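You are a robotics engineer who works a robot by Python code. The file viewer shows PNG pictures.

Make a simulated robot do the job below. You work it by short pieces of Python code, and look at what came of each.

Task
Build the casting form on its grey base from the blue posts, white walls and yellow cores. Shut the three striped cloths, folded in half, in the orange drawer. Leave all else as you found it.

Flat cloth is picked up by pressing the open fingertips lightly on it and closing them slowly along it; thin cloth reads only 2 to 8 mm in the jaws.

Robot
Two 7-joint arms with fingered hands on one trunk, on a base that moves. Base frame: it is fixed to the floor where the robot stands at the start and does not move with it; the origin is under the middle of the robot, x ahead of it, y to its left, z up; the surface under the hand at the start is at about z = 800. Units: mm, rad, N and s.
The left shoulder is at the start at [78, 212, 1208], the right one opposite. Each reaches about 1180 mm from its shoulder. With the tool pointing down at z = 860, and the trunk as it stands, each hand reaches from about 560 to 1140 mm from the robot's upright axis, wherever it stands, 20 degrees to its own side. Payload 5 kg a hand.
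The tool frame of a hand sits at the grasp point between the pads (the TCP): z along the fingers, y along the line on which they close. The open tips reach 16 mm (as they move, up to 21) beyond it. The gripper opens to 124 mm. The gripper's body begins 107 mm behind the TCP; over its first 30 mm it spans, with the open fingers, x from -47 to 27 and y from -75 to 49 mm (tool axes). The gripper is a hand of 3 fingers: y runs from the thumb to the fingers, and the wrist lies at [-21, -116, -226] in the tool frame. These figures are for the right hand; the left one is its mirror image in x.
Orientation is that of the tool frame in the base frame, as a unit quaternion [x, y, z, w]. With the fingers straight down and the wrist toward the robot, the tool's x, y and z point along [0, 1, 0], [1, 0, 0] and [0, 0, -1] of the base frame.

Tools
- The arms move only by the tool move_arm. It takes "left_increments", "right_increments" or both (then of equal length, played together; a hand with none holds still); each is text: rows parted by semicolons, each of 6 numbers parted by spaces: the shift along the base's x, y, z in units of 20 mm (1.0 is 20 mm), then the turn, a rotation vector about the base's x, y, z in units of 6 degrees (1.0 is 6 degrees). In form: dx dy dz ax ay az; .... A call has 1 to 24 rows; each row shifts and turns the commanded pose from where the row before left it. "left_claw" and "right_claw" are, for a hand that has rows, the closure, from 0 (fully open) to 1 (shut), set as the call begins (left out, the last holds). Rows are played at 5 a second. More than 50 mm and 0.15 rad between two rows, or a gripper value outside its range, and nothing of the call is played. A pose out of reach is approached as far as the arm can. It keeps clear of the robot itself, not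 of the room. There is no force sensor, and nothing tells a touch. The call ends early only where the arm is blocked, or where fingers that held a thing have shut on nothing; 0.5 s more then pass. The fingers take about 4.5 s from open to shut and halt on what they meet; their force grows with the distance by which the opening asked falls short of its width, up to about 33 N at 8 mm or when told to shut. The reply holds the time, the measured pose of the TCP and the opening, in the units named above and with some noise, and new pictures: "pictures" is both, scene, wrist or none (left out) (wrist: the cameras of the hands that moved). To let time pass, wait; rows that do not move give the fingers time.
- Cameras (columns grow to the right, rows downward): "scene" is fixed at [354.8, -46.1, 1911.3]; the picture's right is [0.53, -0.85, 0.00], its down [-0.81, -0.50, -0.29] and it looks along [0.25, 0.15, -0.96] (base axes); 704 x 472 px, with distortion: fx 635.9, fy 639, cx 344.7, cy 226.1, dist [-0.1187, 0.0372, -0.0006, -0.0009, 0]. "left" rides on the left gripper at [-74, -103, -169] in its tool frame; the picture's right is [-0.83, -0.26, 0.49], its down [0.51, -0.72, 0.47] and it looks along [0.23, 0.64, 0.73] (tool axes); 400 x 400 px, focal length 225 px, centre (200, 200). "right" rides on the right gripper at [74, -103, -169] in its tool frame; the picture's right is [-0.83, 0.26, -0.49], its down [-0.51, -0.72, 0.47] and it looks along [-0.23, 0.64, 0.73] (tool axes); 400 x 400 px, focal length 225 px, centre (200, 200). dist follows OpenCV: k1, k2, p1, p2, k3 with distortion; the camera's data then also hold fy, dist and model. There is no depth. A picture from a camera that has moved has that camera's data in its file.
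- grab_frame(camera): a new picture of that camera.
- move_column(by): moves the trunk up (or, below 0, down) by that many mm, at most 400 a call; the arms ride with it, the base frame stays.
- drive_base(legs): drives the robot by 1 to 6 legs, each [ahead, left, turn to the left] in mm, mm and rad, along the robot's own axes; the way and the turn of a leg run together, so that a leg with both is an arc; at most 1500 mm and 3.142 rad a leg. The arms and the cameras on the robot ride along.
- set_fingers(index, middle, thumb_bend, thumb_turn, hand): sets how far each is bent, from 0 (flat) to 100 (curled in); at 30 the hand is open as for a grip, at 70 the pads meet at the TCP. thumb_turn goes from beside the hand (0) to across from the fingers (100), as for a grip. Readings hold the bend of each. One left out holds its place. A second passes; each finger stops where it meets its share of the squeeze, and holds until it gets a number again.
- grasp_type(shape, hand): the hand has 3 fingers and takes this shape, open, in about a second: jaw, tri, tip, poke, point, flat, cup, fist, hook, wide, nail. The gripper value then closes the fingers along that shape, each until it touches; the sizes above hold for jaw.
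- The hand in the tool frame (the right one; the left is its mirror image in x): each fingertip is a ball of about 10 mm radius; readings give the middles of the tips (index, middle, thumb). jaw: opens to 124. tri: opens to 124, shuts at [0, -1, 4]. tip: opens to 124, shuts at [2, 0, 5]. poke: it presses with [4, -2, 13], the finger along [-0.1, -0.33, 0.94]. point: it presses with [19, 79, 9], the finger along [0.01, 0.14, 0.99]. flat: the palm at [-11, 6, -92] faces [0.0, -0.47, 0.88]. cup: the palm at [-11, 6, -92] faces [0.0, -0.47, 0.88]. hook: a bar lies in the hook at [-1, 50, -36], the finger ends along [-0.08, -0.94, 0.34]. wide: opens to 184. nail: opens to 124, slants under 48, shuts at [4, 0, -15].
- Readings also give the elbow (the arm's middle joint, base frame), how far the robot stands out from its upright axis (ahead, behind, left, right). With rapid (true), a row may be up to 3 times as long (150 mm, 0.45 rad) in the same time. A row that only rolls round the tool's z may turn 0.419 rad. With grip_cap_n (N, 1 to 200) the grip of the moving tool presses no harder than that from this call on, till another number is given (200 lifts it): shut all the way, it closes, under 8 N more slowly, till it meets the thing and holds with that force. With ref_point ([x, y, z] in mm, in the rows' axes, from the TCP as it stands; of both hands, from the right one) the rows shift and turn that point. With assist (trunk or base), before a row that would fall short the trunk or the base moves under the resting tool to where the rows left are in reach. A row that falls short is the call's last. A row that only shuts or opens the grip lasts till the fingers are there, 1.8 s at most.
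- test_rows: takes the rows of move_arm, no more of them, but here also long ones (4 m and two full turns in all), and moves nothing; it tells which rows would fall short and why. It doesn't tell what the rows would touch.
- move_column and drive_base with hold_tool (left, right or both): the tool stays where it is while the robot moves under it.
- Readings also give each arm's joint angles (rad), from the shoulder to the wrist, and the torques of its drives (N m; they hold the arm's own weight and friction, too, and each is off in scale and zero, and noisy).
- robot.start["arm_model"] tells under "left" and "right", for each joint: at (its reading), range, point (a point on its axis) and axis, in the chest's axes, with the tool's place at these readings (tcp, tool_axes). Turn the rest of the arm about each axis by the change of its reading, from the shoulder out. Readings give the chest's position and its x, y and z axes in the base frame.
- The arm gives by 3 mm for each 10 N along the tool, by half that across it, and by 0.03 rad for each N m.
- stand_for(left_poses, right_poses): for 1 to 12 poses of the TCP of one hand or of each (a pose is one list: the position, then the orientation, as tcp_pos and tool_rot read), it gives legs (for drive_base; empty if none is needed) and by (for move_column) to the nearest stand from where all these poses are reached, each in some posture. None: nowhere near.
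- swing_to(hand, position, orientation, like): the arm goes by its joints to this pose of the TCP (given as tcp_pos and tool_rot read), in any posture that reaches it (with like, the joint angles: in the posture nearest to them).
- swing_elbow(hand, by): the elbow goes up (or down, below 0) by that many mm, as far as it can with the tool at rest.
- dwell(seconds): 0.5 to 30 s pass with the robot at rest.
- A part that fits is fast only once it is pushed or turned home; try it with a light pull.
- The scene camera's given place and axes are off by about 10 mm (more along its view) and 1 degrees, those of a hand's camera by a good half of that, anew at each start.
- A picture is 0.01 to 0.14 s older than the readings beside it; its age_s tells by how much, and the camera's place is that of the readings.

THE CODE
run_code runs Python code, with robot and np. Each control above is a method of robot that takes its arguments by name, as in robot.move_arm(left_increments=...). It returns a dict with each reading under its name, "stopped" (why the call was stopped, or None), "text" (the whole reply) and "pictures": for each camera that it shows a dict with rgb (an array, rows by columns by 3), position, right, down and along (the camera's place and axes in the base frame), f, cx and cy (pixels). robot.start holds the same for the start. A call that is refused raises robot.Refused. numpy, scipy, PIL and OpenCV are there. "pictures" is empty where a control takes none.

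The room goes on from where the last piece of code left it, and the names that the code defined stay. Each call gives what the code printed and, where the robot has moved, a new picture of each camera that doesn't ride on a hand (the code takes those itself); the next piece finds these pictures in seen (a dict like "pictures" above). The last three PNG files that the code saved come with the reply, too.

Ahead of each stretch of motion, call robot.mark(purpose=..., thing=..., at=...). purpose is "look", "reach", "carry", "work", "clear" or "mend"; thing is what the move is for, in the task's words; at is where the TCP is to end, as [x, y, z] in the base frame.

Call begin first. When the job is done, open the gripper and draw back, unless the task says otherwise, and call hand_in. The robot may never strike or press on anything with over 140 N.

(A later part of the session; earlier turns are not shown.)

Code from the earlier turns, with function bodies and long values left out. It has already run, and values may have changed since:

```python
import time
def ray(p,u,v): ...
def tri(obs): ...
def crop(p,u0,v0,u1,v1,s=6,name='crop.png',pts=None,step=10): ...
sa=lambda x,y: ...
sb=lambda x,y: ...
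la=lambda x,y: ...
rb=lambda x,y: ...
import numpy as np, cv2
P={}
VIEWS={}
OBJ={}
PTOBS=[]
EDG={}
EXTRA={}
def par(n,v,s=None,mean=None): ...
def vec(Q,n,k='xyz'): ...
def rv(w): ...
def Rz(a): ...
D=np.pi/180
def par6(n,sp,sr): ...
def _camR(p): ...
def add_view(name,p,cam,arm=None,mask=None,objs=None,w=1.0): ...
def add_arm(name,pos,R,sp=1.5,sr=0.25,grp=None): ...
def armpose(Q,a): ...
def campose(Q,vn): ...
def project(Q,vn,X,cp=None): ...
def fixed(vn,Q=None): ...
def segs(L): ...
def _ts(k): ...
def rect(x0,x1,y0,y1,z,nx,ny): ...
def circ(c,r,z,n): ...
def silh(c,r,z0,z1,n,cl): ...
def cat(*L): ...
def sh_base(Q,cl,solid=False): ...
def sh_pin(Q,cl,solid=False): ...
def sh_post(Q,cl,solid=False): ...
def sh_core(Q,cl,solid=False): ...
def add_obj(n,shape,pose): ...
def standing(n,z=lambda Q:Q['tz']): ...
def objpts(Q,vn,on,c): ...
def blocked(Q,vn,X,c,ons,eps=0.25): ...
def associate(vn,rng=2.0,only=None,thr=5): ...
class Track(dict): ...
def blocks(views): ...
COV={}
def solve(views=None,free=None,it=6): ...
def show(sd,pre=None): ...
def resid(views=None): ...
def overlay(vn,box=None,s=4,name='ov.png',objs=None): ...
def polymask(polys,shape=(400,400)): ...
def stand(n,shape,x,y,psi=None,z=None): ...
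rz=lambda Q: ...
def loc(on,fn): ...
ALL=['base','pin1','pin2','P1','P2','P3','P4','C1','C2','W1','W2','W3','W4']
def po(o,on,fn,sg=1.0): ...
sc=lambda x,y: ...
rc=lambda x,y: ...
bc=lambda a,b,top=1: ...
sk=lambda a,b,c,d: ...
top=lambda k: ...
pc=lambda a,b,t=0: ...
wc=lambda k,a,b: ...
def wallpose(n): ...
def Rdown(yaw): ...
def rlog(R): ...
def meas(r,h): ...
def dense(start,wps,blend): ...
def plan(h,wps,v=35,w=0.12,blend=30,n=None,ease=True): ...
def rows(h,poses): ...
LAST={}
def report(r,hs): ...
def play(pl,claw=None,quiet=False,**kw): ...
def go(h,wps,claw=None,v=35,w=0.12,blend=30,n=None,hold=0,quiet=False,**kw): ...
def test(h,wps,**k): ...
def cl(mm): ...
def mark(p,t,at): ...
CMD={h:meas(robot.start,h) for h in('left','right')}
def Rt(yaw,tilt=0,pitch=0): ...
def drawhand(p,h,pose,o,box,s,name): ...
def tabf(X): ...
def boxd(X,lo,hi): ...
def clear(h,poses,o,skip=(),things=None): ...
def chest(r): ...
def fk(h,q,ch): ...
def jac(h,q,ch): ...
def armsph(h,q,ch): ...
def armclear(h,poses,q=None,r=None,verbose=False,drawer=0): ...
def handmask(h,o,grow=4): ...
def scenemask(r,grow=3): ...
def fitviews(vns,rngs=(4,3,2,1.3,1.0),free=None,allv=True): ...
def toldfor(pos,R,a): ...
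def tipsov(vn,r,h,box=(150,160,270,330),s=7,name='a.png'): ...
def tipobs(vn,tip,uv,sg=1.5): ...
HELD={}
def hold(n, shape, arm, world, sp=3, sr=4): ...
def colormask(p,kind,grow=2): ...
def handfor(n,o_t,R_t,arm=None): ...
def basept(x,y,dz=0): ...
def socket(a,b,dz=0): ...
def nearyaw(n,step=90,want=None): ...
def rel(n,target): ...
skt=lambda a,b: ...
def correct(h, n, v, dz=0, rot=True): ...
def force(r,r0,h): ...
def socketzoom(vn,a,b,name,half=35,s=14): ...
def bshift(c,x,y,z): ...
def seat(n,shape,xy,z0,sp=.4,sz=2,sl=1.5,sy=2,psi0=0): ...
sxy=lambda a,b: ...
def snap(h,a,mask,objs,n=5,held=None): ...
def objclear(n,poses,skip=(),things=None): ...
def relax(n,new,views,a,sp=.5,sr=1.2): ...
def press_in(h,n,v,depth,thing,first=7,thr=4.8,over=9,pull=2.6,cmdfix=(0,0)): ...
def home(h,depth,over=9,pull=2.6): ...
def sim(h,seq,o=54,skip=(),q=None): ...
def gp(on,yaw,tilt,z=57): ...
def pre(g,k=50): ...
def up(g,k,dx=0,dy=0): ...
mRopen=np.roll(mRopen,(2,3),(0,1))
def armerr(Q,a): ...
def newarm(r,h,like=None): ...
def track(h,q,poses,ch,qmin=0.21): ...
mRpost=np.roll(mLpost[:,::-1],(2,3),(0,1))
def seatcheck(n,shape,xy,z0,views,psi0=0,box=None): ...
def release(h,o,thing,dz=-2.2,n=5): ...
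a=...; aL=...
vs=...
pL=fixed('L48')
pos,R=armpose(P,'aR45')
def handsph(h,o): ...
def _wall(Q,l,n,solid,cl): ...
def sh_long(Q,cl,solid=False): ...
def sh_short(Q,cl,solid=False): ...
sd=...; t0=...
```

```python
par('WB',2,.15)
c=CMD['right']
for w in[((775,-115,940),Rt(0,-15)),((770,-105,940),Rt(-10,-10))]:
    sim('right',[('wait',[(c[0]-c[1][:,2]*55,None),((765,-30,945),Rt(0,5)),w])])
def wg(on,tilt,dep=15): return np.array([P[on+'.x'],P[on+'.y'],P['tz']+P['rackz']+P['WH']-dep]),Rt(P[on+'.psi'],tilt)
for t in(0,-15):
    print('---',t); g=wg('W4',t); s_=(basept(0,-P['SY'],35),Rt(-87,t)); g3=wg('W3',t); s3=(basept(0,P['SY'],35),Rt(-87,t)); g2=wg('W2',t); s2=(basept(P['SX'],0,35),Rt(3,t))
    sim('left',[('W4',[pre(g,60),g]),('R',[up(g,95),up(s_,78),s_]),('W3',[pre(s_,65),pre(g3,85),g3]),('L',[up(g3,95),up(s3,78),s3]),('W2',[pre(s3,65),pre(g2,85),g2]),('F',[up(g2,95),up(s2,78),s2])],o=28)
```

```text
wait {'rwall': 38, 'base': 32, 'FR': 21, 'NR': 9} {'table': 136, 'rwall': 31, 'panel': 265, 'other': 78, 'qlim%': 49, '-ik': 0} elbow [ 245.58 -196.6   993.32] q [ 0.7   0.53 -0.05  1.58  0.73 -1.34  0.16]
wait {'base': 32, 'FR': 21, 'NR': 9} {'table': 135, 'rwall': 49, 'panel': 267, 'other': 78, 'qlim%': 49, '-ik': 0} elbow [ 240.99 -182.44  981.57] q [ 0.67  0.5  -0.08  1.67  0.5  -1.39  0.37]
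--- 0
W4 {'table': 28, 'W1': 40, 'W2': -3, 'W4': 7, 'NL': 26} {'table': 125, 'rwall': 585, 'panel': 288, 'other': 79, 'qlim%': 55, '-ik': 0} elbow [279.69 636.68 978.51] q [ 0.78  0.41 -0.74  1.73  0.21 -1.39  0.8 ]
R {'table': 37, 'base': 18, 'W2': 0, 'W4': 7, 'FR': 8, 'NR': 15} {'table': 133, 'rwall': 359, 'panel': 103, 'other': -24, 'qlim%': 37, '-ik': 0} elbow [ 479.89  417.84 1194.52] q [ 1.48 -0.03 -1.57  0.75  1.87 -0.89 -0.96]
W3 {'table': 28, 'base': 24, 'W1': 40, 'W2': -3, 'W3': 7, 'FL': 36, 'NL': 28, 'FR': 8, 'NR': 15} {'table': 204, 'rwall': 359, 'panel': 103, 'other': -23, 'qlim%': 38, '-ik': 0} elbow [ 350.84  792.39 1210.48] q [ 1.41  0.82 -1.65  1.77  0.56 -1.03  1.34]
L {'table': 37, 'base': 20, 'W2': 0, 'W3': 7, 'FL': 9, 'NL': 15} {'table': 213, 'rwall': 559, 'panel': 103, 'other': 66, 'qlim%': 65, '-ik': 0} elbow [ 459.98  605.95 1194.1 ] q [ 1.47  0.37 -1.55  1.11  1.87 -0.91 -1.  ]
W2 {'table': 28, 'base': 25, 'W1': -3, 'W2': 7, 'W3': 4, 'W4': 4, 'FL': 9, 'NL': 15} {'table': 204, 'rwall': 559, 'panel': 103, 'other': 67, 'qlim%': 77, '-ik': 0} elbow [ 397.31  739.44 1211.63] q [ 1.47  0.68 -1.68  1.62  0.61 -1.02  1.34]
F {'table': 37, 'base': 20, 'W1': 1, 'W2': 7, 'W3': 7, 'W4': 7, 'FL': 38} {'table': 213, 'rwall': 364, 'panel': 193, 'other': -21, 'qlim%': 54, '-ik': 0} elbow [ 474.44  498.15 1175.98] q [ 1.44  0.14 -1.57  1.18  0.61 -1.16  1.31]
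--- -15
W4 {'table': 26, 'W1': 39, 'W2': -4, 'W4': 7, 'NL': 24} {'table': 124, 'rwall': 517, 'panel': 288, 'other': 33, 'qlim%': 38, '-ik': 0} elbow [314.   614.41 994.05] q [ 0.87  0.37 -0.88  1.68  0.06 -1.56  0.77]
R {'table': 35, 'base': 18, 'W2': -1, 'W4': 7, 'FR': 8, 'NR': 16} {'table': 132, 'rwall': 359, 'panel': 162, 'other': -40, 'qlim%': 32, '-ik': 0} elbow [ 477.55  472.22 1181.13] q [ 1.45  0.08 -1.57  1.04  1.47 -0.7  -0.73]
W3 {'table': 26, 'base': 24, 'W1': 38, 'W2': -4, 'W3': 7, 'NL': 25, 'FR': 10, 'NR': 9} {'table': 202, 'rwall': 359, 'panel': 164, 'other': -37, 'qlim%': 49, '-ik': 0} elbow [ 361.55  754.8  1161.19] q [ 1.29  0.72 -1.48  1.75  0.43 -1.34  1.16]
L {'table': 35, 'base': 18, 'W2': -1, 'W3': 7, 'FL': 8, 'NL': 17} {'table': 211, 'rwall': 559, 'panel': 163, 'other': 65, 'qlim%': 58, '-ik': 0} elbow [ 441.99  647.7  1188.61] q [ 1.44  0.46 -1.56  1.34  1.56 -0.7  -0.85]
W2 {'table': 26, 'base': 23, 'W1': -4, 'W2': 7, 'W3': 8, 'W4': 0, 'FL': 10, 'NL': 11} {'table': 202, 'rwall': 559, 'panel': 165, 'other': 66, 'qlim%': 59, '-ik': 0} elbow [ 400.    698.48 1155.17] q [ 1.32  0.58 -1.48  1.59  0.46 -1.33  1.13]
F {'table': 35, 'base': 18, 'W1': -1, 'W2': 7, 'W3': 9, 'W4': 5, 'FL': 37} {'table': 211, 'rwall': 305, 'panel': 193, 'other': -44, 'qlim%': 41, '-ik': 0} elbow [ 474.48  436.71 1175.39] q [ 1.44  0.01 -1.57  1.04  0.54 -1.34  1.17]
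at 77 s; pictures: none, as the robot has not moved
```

```python
c=release('right',56,'blue post',-1.8)
wR=[(c[0]-c[1][:,2]*55,None),((760,-35,945),Rt(0,5)),((752,-118,945),Rt(-10,-8))]
plR=plan('right',wR,v=28,blend=35); print(clear('right',plR,56)); armclear('right',plR)
TW=-12
def wallgrasp(on,tilt,like,dep=11,dx=1.0,dy=0.6):
    g=wg(on,tilt,dep); R0_=Rdown(P[on+'.psi']); return toldfor(g[0]-dx*R0_[:,0]+dy*R0_[:,1],g[1],like)
gW=wallgrasp('W4',TW,aL)
wL=[((728,290,925),Rt(3,10)),(gW[0]+[0,-5,62],gW[1]),up(gW,32)]
plL=plan('left',wL,v=22,blend=30,n=len(plR)); print(clear('left',plL[:4],50),clear('left',plL[4:]+[gW],20)); armclear('left',plL)
if LAST['r']['right_grip_width']>45:
    mark('reach','white wall',gW[0]); r=play({'right':plR,'left':plL},{'left':cl(20)})
    aL=newarm(r,'left',aL); aR=newarm(r,'right',a)
    mLwall=polymask([[(0,130),(125,112),(155,135),(195,190),(210,222),(210,243),(216,255),(219,272),(212,288),(190,295),(165,307),(60,290),(0,350)]])
    vL=snap('left',aL,mLwall,['base','W1','W2','W3','W4','NL','FL']); vR=snap('right',aR,mRopen,['base','pin1','pin2','FL','NL','FR','NR','C1','C2']); vS=snap('scene',None,scenemask(r,0),['base','FL','NL','FR','NR','C1'])
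    sd=fitviews([vL,vR,vS]); show(sd,[aL,'W3','W4','NL','NR','FR','t9']); overlay(vL,None,3,'a.png'); overlay(vR,None,2,'b.png')
```

```text
open 55.4
{'base': 33, 'FR': 21, 'NR': 10}
{'table': 137, 'rwall': 37, 'panel': 274, 'other': 82, 'qlim%': 50, '-ik': 0} elbow [ 227.54 -194.75  982.83] q [ 0.65  0.53 -0.07  1.72  0.5  -1.41  0.37]
{'NL': 30} {'table': 32, 'W2': 0, 'W4': 2}
{'table': 126, 'rwall': 534, 'panel': 287, 'other': 49, 'qlim%': 39, '-ik': 0} elbow [ 319.7   620.67 1001.9 ] q [ 0.89  0.38 -0.85  1.73  0.12 -1.59  0.77]
t=80.7 right pos [ 751.9 -119.2  945.5] err [-0.1 -1.2  0.5] rot [-0.2  -0.09 -0.09] w 56.1 elbow [227.0, -197.0, 984.0]
   q [0.646, 0.532, -0.079, 1.721, 0.496, -1.408, 0.37] tq [30.58, 10.73, 9.18, 17.04, -0.77, 1.88, -0.2] tips [[9.4, 38.2, 5.0], [-14.4, 38.1, 4.9], [-0.8, -38.7, 3.7]]
t=80.7 left pos [724.3 333.4 881.2] err [-0.16 -0.23 -0.09] rot [-0.09  0.04  0.06] w 21.1 elbow [320.0, 620.9, 1002.0]
   q [0.887, 0.382, -0.846, 1.731, 0.122, -1.587, 0.77] tq [26.73, 1.32, 16.13, 9.34, -1.21, 0.77, 0.45] tips [[-9.1, 19.6, 5.6], [16.4, 20.5, 3.6], [-0.4, -21.3, 3.7]]
FR.a -0.02(0.10); FR.b 0.26(0.12); FR.c 0.63(0.15); FR.x -0.15(0.13); FR.y 0.00(0.10); FR.z -0.08(0.15); NL.a 0.17(0.07); NL.b -0.13(0.12); NL.c -0.56(0.12); NL.x 0.01(0.13); NL.y 0.40(0.07); NL.z -0.61(0.16); NR.a 0.10(0.14); NR.b 0.52(0.15); NR.c 0.40(0.20); NR.x -0.11(0.15); NR.y -0.12(0.15); NR.z -0.18(0.19); W3.lean 0.11(0.28); W3.psi 2.98(0.18); W3.x 717.93(1.68); W3.y 439.88(1.65); W4.lean -0.15(0.21); W4.psi 3.05(0.15); W4.x 723.24(1.58); W4.y 336.17(1.57); aL66.a -0.03(0.09); aL66.b -0.04(0.15); aL66.c 0.11(0.12); aL66.x -0.32(0.53); aL66.y 1.99(0.61); aL66.z -0.39(0.55); t9.a 1.01(0.07); t9.b 0.23(0.13); t9.c -1.20(0.11); t9.x 0.55(0.14); t9.y 0.25(0.08); t9.z 0.06(0.13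)
at 81 s; pictures: scene, a.png, b.png
```

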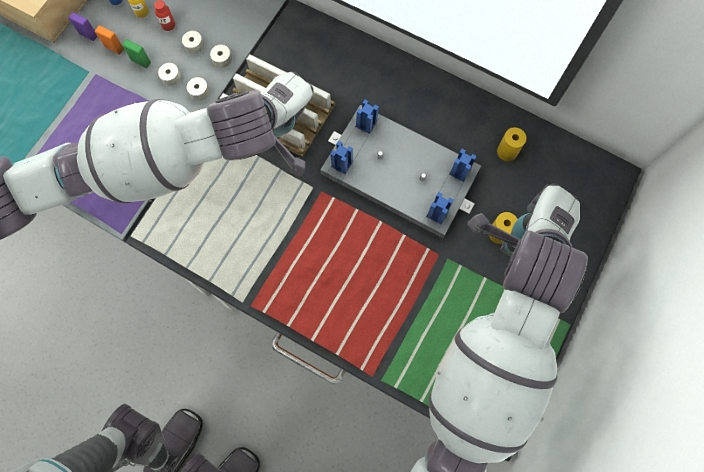

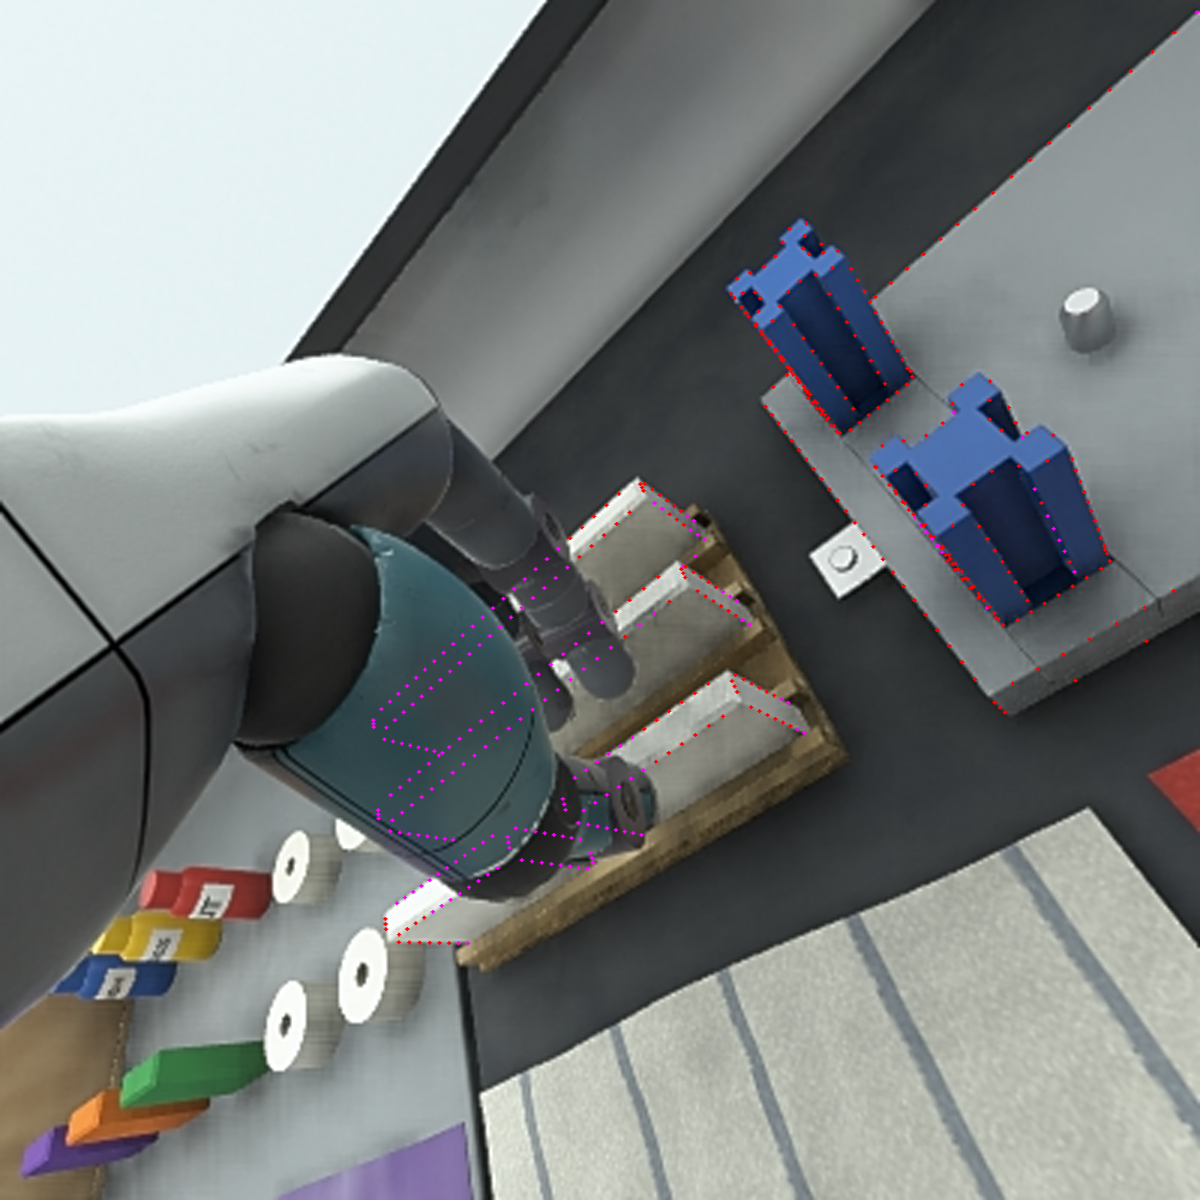

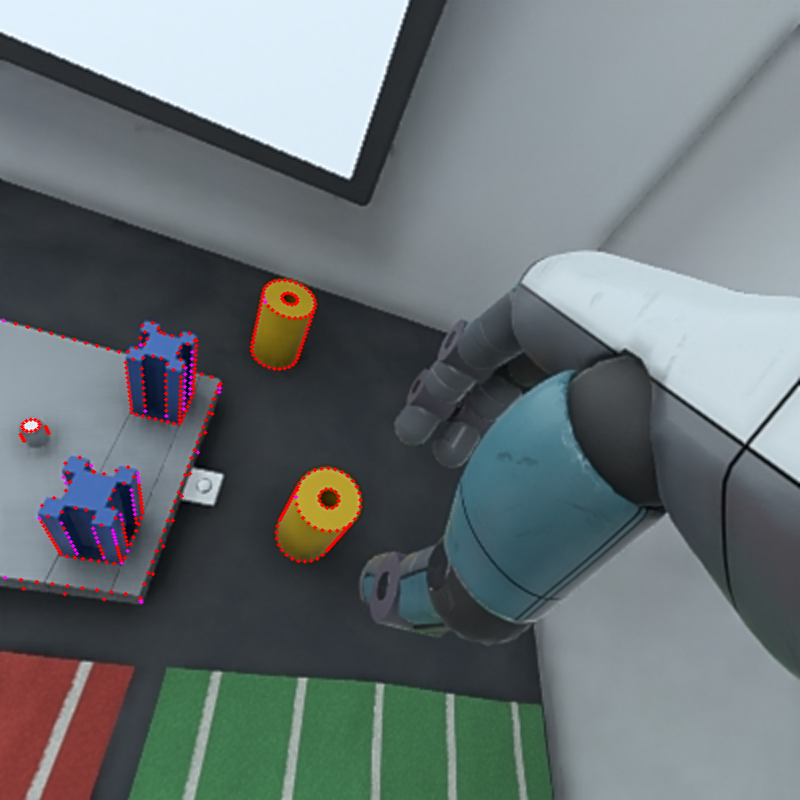

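```python
gW=wallgrasp('W4',TW,aL)
r=go('left',[up(gW,18),gW],v=14,quiet=True)
r=go('left',[gW],claw=1.0,n=1,hold=1)
a=newarm(r,'left',aL); hold('w4',sh_short,a,OBJ['W4']['pose'](P),1.5,3); OBJ['w4']['keep']=lambda X,vn:X[:,2]>P['tz']+24
vL=snap('left',a,mLwall,['base','W1','W2','W3','w4','NL','FL'],held='w4')
EXTRA['w4z']=lambda Q,vL=vL:np.array([(OBJ['w4']['pose'](Q,vL)[0][2]-Q['tz']-Q['rackz']-.2)/.5])
sd=fitviews([vL],free=[a,'w4'],rngs=(2,1.5,1,1),allv=False); show(sd); resid([vL]); overlay(vL,(140,150,290,320),6,'a.png')
```

```text
t=83.3 left pos [724.7 331.  848.2] err [-0.02 -0.6   0.19] rot [-0.04 -0.16  0.12] w 7.6 elbow [309.8, 616.0, 992.1]
   q [0.859, 0.372, -0.857, 1.688, 0.093, -1.531, 0.782] tq [26.67, 2.04, 16.26, 9.99, -1.18, 0.73, 0.43] tips [[-5.0, 13.1, 4.9], [15.8, 13.8, 3.7], [1.1, -12.0, 3.5]]
aL71.a -0.06(0.03); aL71.b -0.04(0.04); aL71.c 0.08(0.02); aL71.x -0.30(0.07); aL71.y 2.21(0.02); aL71.z -0.52(0.10); w4.a 0.35(1.02); w4.b 2.64(1.73); w4.c 0.58(0.85); w4.x 1.51(0.87); w4.y 0.90(0.46); w4.z 0.42(0.47)
('L72', 'base') 83 0.10 | ('L72', 'W1') 21 0.10 | ('L72', 'W2') 6 0.52 | ('L72', 'W3') 16 0.14 | ('L72', 'w4') 17 0.04 | ('L72', 'NL') 86 0.18 | ('L72', 'FL') 94 0.15 |
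at 83 s; pictures: scene, a.png
```

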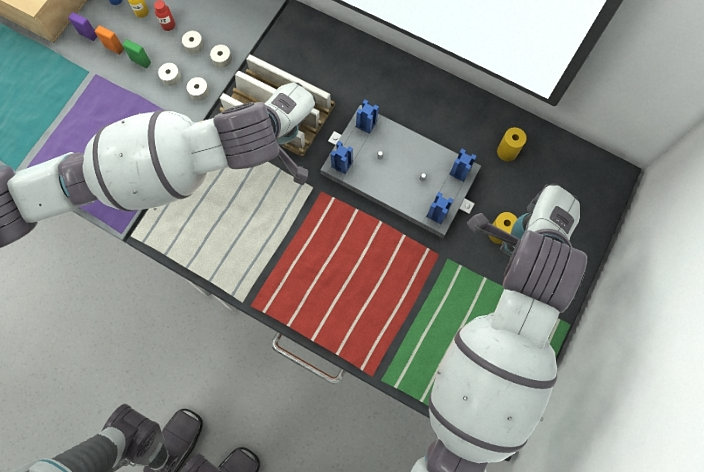

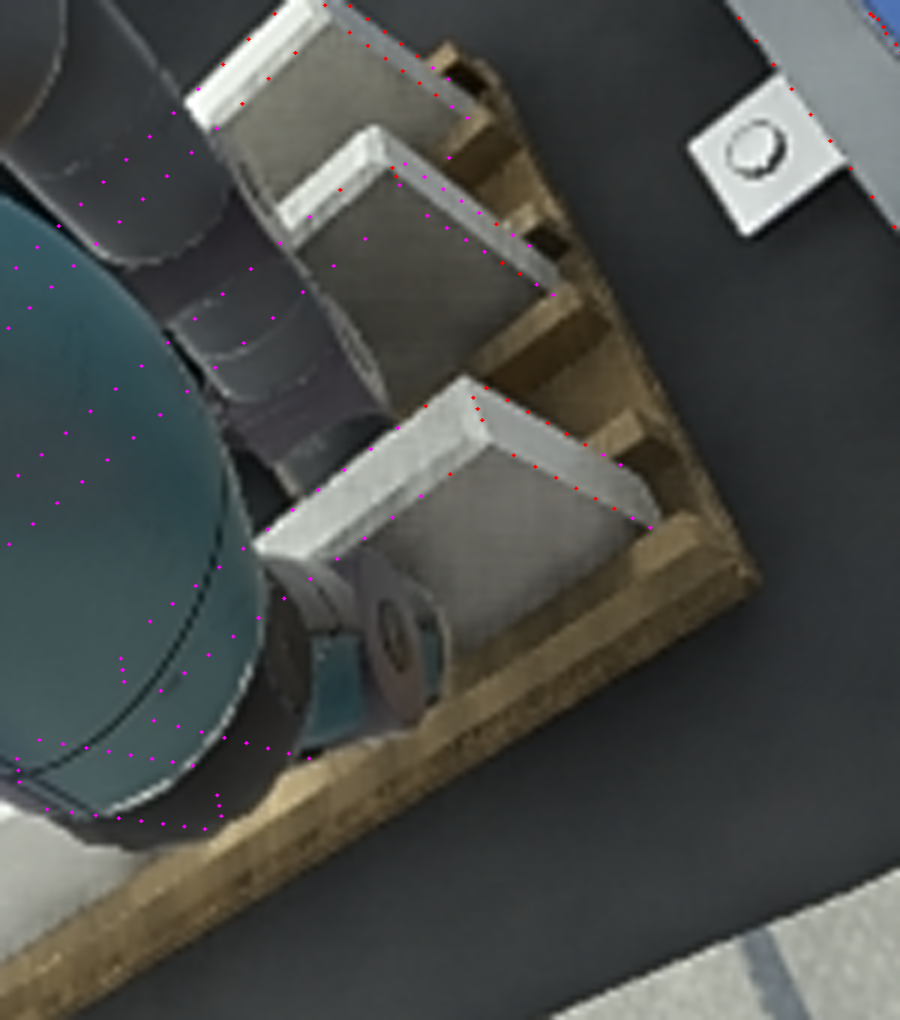

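```python
mLwall=polymask([[(0,130),(125,112),(155,135),(195,190),(206,214),(183,233),(183,243),(204,240),(217,252),(218,268),(208,277),(190,281),(172,296),(150,296),(60,290),(0,350)]])
VIEWS[vL]['mask']=mLwall; VIEWS[vL]['objs'].remove('W2')
sd=fitviews([vL],free=[a,'w4'],rngs=(1.5,1,1),allv=False); show(sd,['w4']); g1=[vL,a]
ALL.remove('W4')
def posttop(n):
    o,R=OBJ[n]['pose'](P,None); return o+R[:,2]*P['POH'],R
def slot(n1,n2,Q=None,dz=0):
    Q=Q or P; ob,Rb=OBJ['base']['pose'](Q,None); E=[]
    T=[(lambda o,R:((o+R[:,2]*(Q['POH']+dz)-ob)@Rb,Rb.T@R))(*OBJ[n]['pose'](Q,None)) for n in(n1,n2)]
    for i in(0,1):
        d=T[1-i][0]-T[i][0]; d[2]=0; d=np.round(d/np.linalg.norm(d)); E.append(T[i][0]+T[i][1]@d*(Q['PK']+2))
    return E
for pr in(('NR','FR'),('NL','FL'),('FR','FL'),('NR','NL')):
    E=slot(*pr); print(pr,E,np.linalg.norm(E[0]-E[1])+4)
def slotpose(pr,n,dz):
    E=slot(*pr); ob,Rb=OBJ['base']['pose'](P,None); m=(E[0]+E[1])/2; d=E[1]-E[0]
    ang=np.degrees(np.arctan2(d[1],d[0])); ang=(ang+45)%90-45
    return ob+Rb@(m+[0,0,dz]),ang
o_t,ang=slotpose(('NR','FR'),'w4',6); tgt=handfor('w4',o_t,Rz((P['base.psi']-90+ang)*D)); p0=CMD['left'][0]
wps=[(p0+[-2,0,96],None),((760,170,948),Rt(-45,TW)),(tgt[0]+[0,8,20],tgt[1]),tgt]
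pl=plan('left',wps,v=32,blend=30); pf=plan('left',wps,v=8,blend=30); oc=objclear('w4',pf); hc=clear('left',pf,8); print(len(pl),tgt[0],hc,oc); armclear('left',pl); t=test('left',wps)
```

```text
w4.a 0.61(0.64); w4.b 2.18(1.01); w4.c 0.65(0.64); w4.x 1.61(0.42); w4.y 0.99(0.35); w4.z 0.49(0.46)
('NR', 'FR') [array([-35.07, -99.93,  82.98]), array([ 35.83, -99.85,  83.24])] 74.90180336824827
('NL', 'FL') [array([-35.8 ,  99.82,  82.98]), array([36.48, 98.93, 83.36])] 76.28937997235892
('FR', 'FL') [array([ 46.93, -88.5 ,  83.18]), array([47.47, 87.47, 83.11])] 179.96916353327552
('NR', 'NL') [array([-46.38, -88.78,  83.1 ]), array([-47.14,  88.71,  82.92])] 181.48805075256166
18 [786.27  15.76 928.98] {'table': 35, 'W2': 6, 'FR': 38, 'NR': 36} {'W3': 27.0, 'NL': 22.7, 'FR': 6.2, 'NR': 6.5}
{'table': 132, 'rwall': 365, 'panel': 148, 'other': 63, 'qlim%': 35, '-ik': 0} elbow [ 489.99  484.51 1222.75] q [ 1.54  0.11 -1.57  1.09  1.63 -0.76 -0.74]
every row is in reach
left fingertips at the last pose, as now bent (base frame): [[783.0, 2.0, 924.0], [804.0, 2.0, 929.0], [788.0, 28.0, 925.0]]
at 83 s; pictures: scene
```

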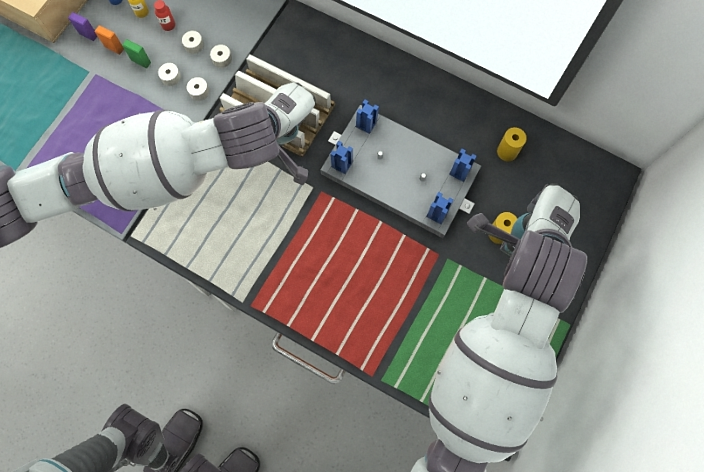

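```python
mark('carry','white wall',tgt[0]); r=go('left',wps,v=32,blend=30)
a=newarm(r,'left',a); aR=newarm(r,'right',aR); del OBJ['w4']['keep']
vL=snap('left',a,mLwall,['base','pin2','FR','NR','C1','C2','w4'],held='w4'); vR=snap('right',aR,mRopen,['base','pin2','FR','NR','C1','C2','w4']); vS=snap('scene',a,scenemask(r,-4),['w4','FR','NR'],held='w4'); HELD['w4']['arm'][vR]=a
overlay(vL,(100,150,330,400),4,'a.png'); overlay(vR,(0,80,150,310),5,'b.png'); overlay(vS,(400,110,510,240),7,'c.png')
```

```text
t=87.5 left pos [785.4  15.7 929.1] err [-0.87 -0.06  0.12] rot [-0.3  -0.1   0.19] w 5.9 elbow [439.8, 447.1, 1107.0]
   q [1.236, 0.019, -0.988, 1.093, 1.126, -1.087, -0.819] tq [34.43, -5.26, 16.48, 9.5, 0.41, 1.12, 0.5] tips [[-8.2, 10.6, 4.6], [14.9, 15.1, 4.9], [2.5, -12.9, 2.2]]
at 88 s; pictures: scene, a.png, b.png, c.png
```

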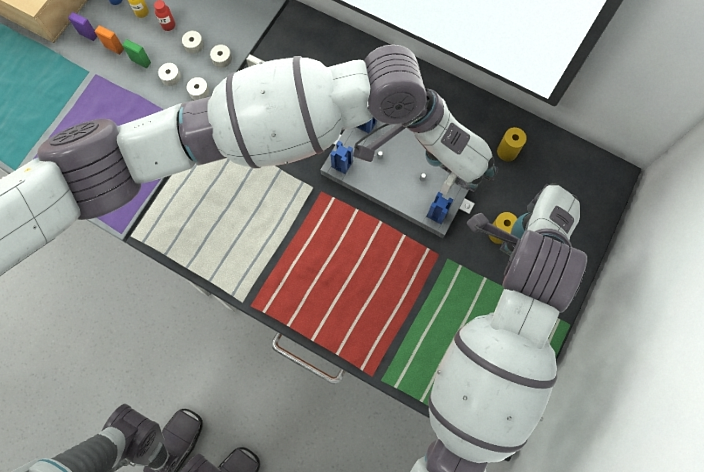

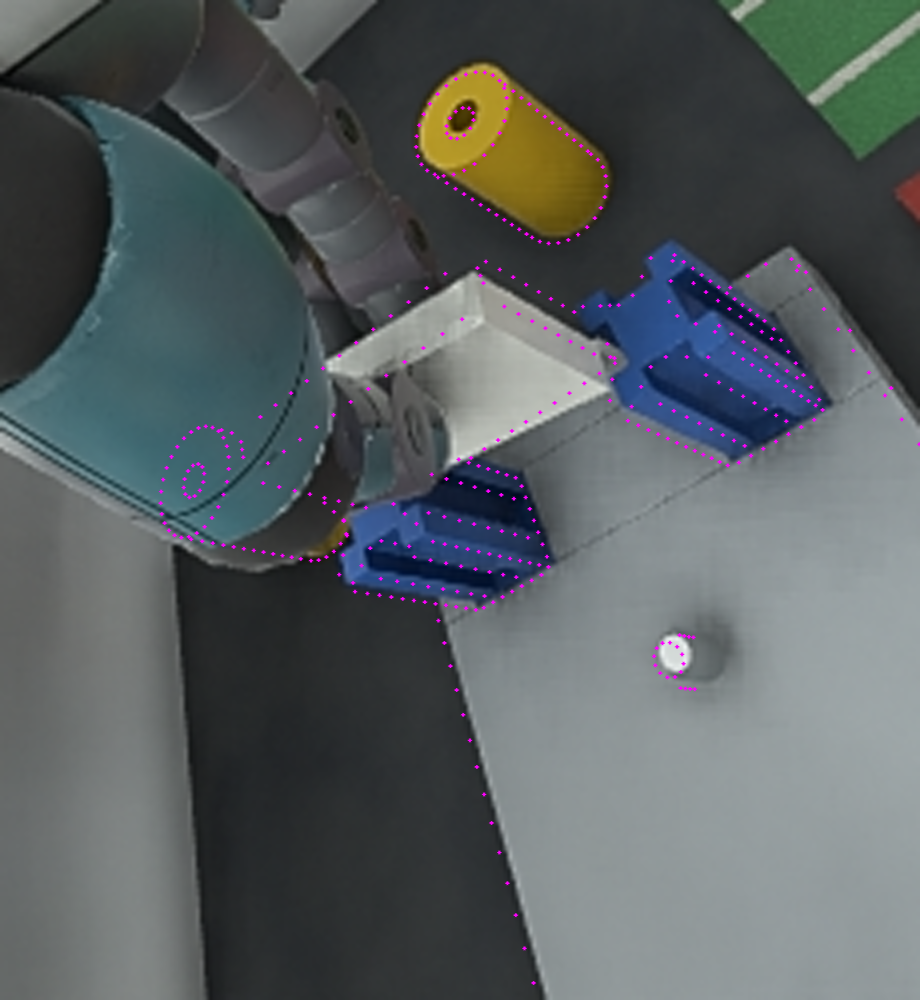

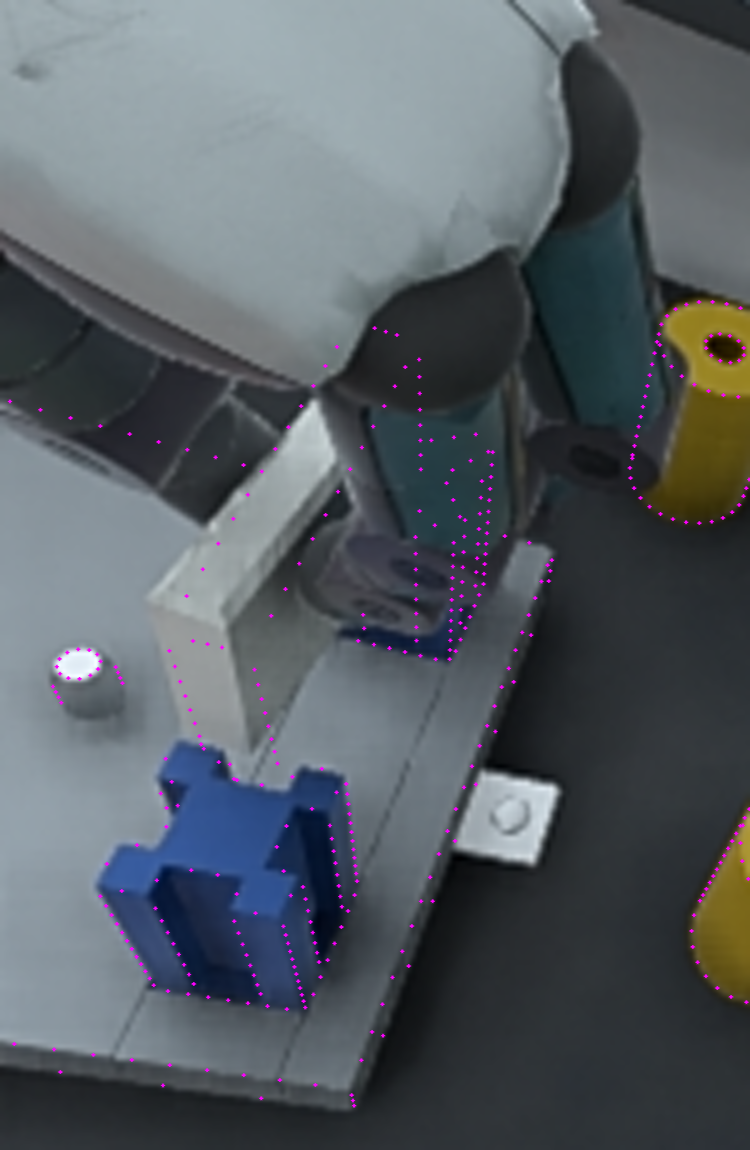

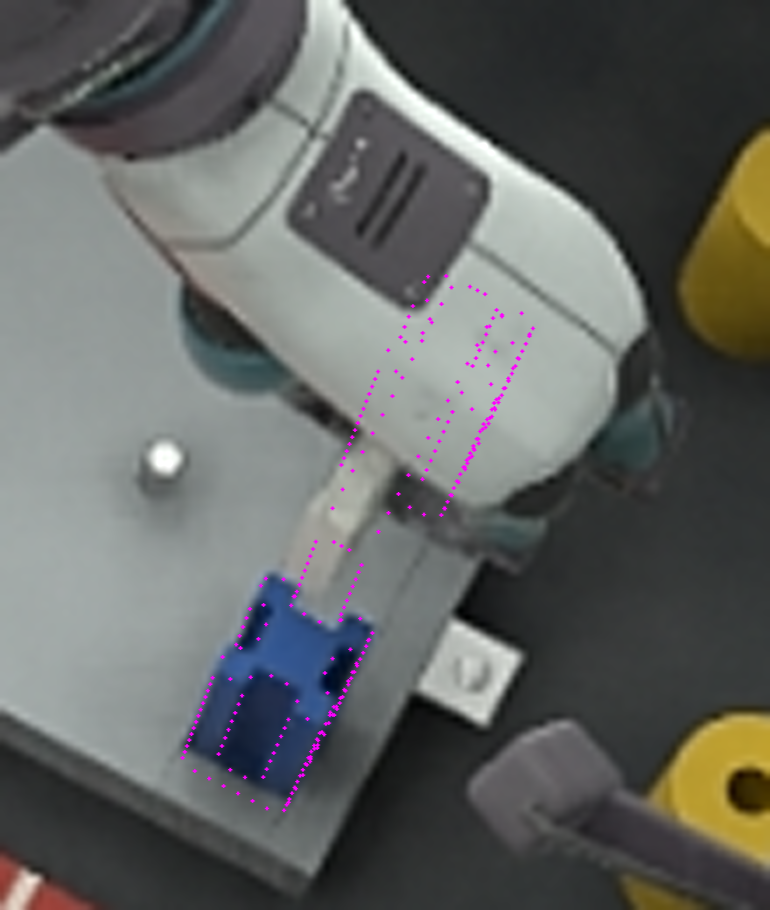

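```python
VIEWS[vL]['objs'].remove('w4'); VIEWS[vL]['occ']=['w4']; VIEWS[vR]['objs'].remove('w4'); VIEWS[vR]['occ']=['w4']
VIEWS[vR]['mask']=mRopen|polymask([[(0,60),(140,60),(135,185),(105,188),(90,208),(68,206),(59,196),(62,182),(68,176),(63,161),(42,186),(0,165)]])
sd=fitviews([vL,vR],free=[a,aR],rngs=(3,2,1.5,1),allv=False); show(sd)
for vn in(vL,vR): VIEWS[vn]['objs'].append('w4'); VIEWS[vn]['occ']=[]
VIEWS[vS]['objs']=['w4','NR']; VIEWS[vS]['mask']=~polymask([[(435,182),(447,173),(453,176),(456,182),(456,200),(440,228),(424,220)]],(472,704))
relax('w4','w4b',[vL,vR,vS],a,5,10); HELD['w4b']['arm'][vR]=a
def wpt(n,sx,sy,top,k):
    def f(Q):
        o,R=OBJ[n]['pose'](Q,None); return o+R@np.array([sx*Q['WT'],sy*Q[k],Q['WH']-Q['WB'] if top else Q['WB']])
    return f
keep=list(PTOBS)
for vn,(x,y),(u0,v0,s_),c_ in[(vR,(148,597),(0,80,5),(-1,-1,1)),(vR,(230,628),(0,80,5),(1,-1,1)),(vR,(252,755),(0,80,5),(1,-1,0)),(vL,(474,270),(100,150,4),(1,-1,1)),(vL,(484,322),(100,150,4),(-1,-1,1)),(vL,(612,390),(100,150,4),(-1,-1,0)),(vL,(622,352),(100,150,4),(1,-1,0))]:
    PTOBS.append((vn,wpt('w4b',*c_,'WS'),np.array([u0+x/s_-.5,v0+y/s_-.5]),3))
for vn in(vL,vR,vS): EDG.pop((vn,'w4b'),None)
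sd=solve([vL,vR],free=['w4b'],it=10); PTOBS[-7:]=[(a_,b_,c_,1) for a_,b_,c_,d_ in PTOBS[-7:]]; sd=solve([vL,vR],free=['w4b','WH'],it=10); show(sd)
sd=fitviews([vL,vR,vS],free=[a,aR,'w4b','WH'],rngs=(3,2,1.5,1,1),allv=False); show(sd); resid([vL,vR,vS]); PTOBS[:]=keep
def relwall(n,pr,k):
    def f(Q):
        o,Ro=OBJ[n]['pose'](Q,None); ob,Rb=OBJ['base']['pose'](Q,None); M=Rb.T@Ro; E=slot(*pr,Q); m=(E[0]+E[1])/2; d=E[1]-E[0]
        yaw=np.degrees(np.arctan2(M[1,1],M[0,1])-np.arctan2(d[1],d[0])); return np.r_[(o-ob)@Rb-m,M[:2,2]/D,(yaw+90)%180-90]
    v=f(P); ix=COV['ix']; J=np.zeros((6,len(ix))); t=Track(P); f(t)
    for k_ in t.used:
        if k_ in ix: o=P[k_];P[k_]=o+1e-3;J[:,ix[k_]]=(f(P)-v)/1e-3;P[k_]=o
    print('rel xyz, lean x y, yaw',v,'sd',np.sqrt(np.diag(J@COV['C']@J.T))); return v
v=relwall('w4b',('NR','FR'),'WS')
overlay(vL,(160,195,310,310),7,'a.png'); overlay(vR,(10,150,120,290),7,'b.png'); overlay(vS,(420,160,480,230),12,'c.png')
```

```text
aL73.a 0.17(0.06); aL73.b -0.05(0.07); aL73.c 0.16(0.03); aL73.x 2.18(0.11); aL73.y 2.71(0.11); aL73.z -1.02(0.14); aR74.a -0.15(0.07); aR74.b -0.13(0.06); aR74.c 0.02(0.03); aR74.x 0.04(0.13); aR74.y 0.47(0.15); aR74.z 0.97(0.19)
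WH 53.18(1.68); w4b.a 0.44(1.08); w4b.b 2.85(0.91); w4b.c -6.42(3.06); w4b.x -0.84(1.87); w4b.y 2.05(0.45); w4b.z -2.98(1.32)
WH 52.54(1.24); aL73.a 0.17(0.06); aL73.b -0.01(0.06); aL73.c 0.16(0.03); aL73.x 2.24(0.10); aL73.y 2.72(0.11); aL73.z -1.00(0.13); aR74.a -0.20(0.07); aR74.b -0.16(0.05); aR74.c 0.01(0.03); aR74.x -0.05(0.12); aR74.y 0.58(0.14); aR74.z 1.02(0.18); w4b.a -0.13(0.26); w4b.b 1.77(0.26); w4b.c -7.39(0.38); w4b.x -0.40(0.23); w4b.y 1.59(0.11); w4b.z -2.75(1.25)
('L75', 'base') 72 0.10 | ('L75', 'pin2') 19 0.11 | ('L75', 'FR') 44 0.22 | ('L75', 'NR') 75 0.12 | ('L75', 'C2') 79 0.06 | ('R76', 'base') 70 0.16 | ('R76', 'pin2') 20 0.13 | ('R76', 'FR') 2 0.23 | ('R76', 'NR') 69 0.31 | ('R76', 'C1') 50 0.13 | ('R76', 'C2') 77 0.07 | ('L75', 'w4b') 28 0.05 | ('R76', 'w4b') 23 0.08 | ('S77', 'w4b') 24 0.18 | ('S77', 'NR') 99 0.15 | 
rel xyz, lean x y, yaw [ 3.14  1.59  2.89 -0.04 -1.7  -7.12] sd [0.17 0.33 1.25 0.26 0.26 0.38]
at 88 s; pictures: a.png, b.png, c.png
```

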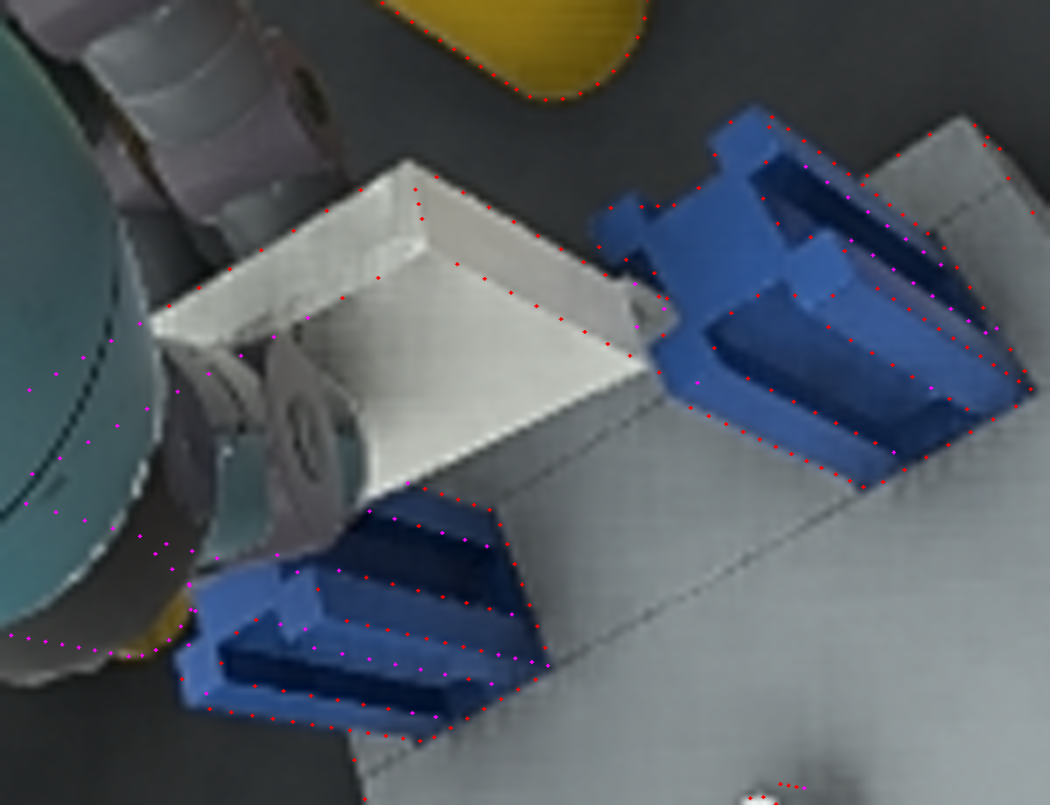

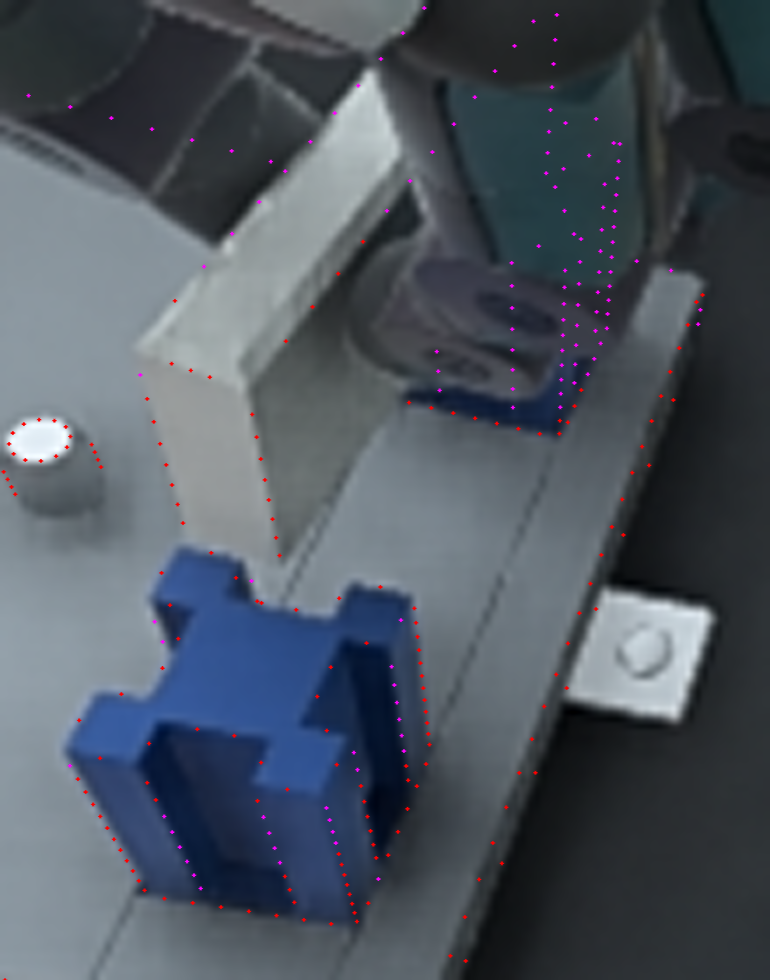

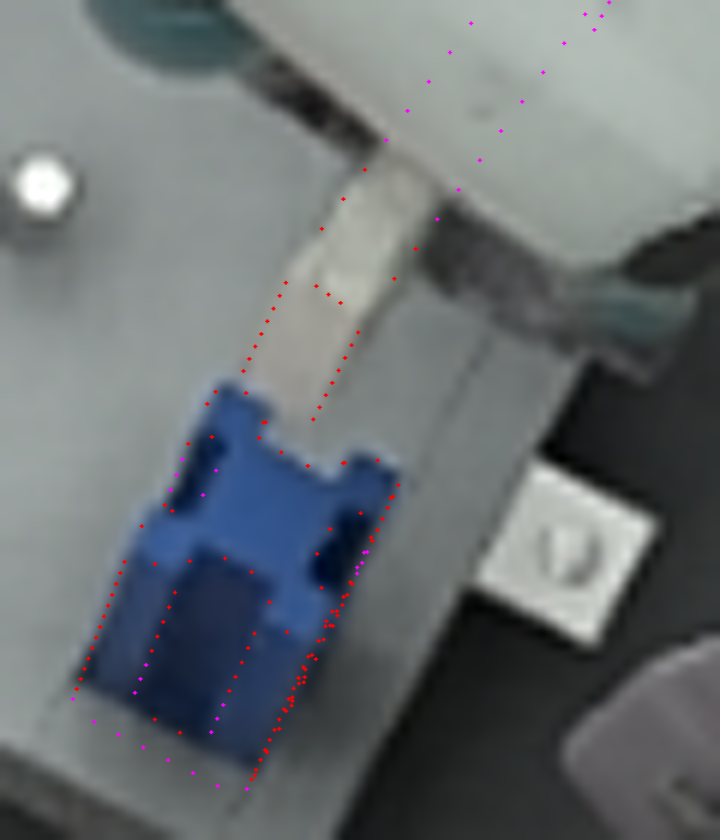

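```python
def _wall(Q,l,n,solid,cl):
    t,H,b=Q['WT'],Q['WH'],Q['WB']
    if solid: return [('b',(-t,-l,b),(t,l,H-b)),('b',(-t+b,-l+b,0),(t-b,l-b,H))]
    E=[]
    for zs in(1,-1):
        z0=H if zs>0 else 0
        for s in(-1,1):
            out=((s*cl[0]-t)+zs*(cl[2]-z0)>0)==(zs>0); x,z=(s*t,z0-zs*b) if out else (s*(t-b),z0); E.append(((x,-l+b,z),(x,l-b,z),n))
            out=((s*cl[1]-l)+zs*(cl[2]-z0)>0)==(zs>0); y,z=(s*l,z0-zs*b) if out else (s*(l-b),z0); E.append(((-t+b,y,z),(t-b,y,z),3))
    return segs(E+[((a*t,c*l,b),(a*t,c*l,H-b),8) for a in(-1,1) for c in(-1,1)])
P['rackz']-=P['WH']-50.15
for vn in g1[:1]: VIEWS.pop(vn); EXTRA.pop('w4z')
sd=fitviews([vL,vR,vS],free=[a,aR,'w4b','WH'],rngs=(2.5,2,1.5,1,1),allv=True); show(sd,['W','rack','w4b',a]); resid([vL,vR,vS])
v=relwall('w4b',('NR','FR'),'WS')
overlay(vL,(160,195,310,310),7,'a.png'); overlay(vR,(10,150,120,290),7,'b.png')
```

```text
W1.lean -0.61(0.29); W1.psi 2.92(0.13); W1.x 816.48(1.62); W1.y 393.11(1.60); W2.lean -0.16(0.18); W2.psi 2.93(0.12); W2.x 768.58(1.61); W2.y 390.72(1.60); W3.lean 0.12(0.27); W3.psi 2.92(0.18); W3.x 718.14(1.66); W3.y 440.21(1.64); W4.lean -0.16(0.20); W4.psi 2.99(0.14); W4.x 723.35(1.58); W4.y 336.39(1.56); WB 2.02(0.15); WH 52.03(0.43); WL 90.31(0.19); WS 37.37(0.09); WT 6.10(0.02); aL73.a 0.07(0.17); aL73.b -0.01(0.17); aL73.c 0.12(0.10); aL73.x 1.58(0.81); aL73.y 1.90(0.80); aL73.z -0.86(0.53); rackz 5.39(0.37); w4b.a -0.22(0.27); w4b.b 1.90(0.23); w4b.c -7.29(0.32); w4b.x -0.73(0.46); w4b.y 1.56(0.45); w4b.z -2.29(0.61)
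('L75', 'base') 72 0.09 | ('L75', 'pin2') 19 0.10 | ('L75', 'FR') 44 0.21 | ('L75', 'NR') 75 0.13 | ('L75', 'C2') 79 0.05 | ('R76', 'base') 70 0.15 | ('R76', 'pin2') 20 0.12 | ('R76', 'FR') 2 0.22 | ('R76', 'NR') 69 0.30 | ('R76', 'C1') 50 0.12 | ('R76', 'C2') 77 0.08 | ('L75', 'w4b') 38 0.06 | ('R76', 'w4b') 30 0.12 | ('S77', 'w4b') 30 0.17 | ('S77', 'NR') 99 0.14 | 
rel xyz, lean x y, yaw [ 3.11  1.66  3.39 -0.   -1.76 -7.02] sd [0.16 0.19 0.34 0.24 0.18 0.28]
at 88 s; pictures: a.png, b.png
```

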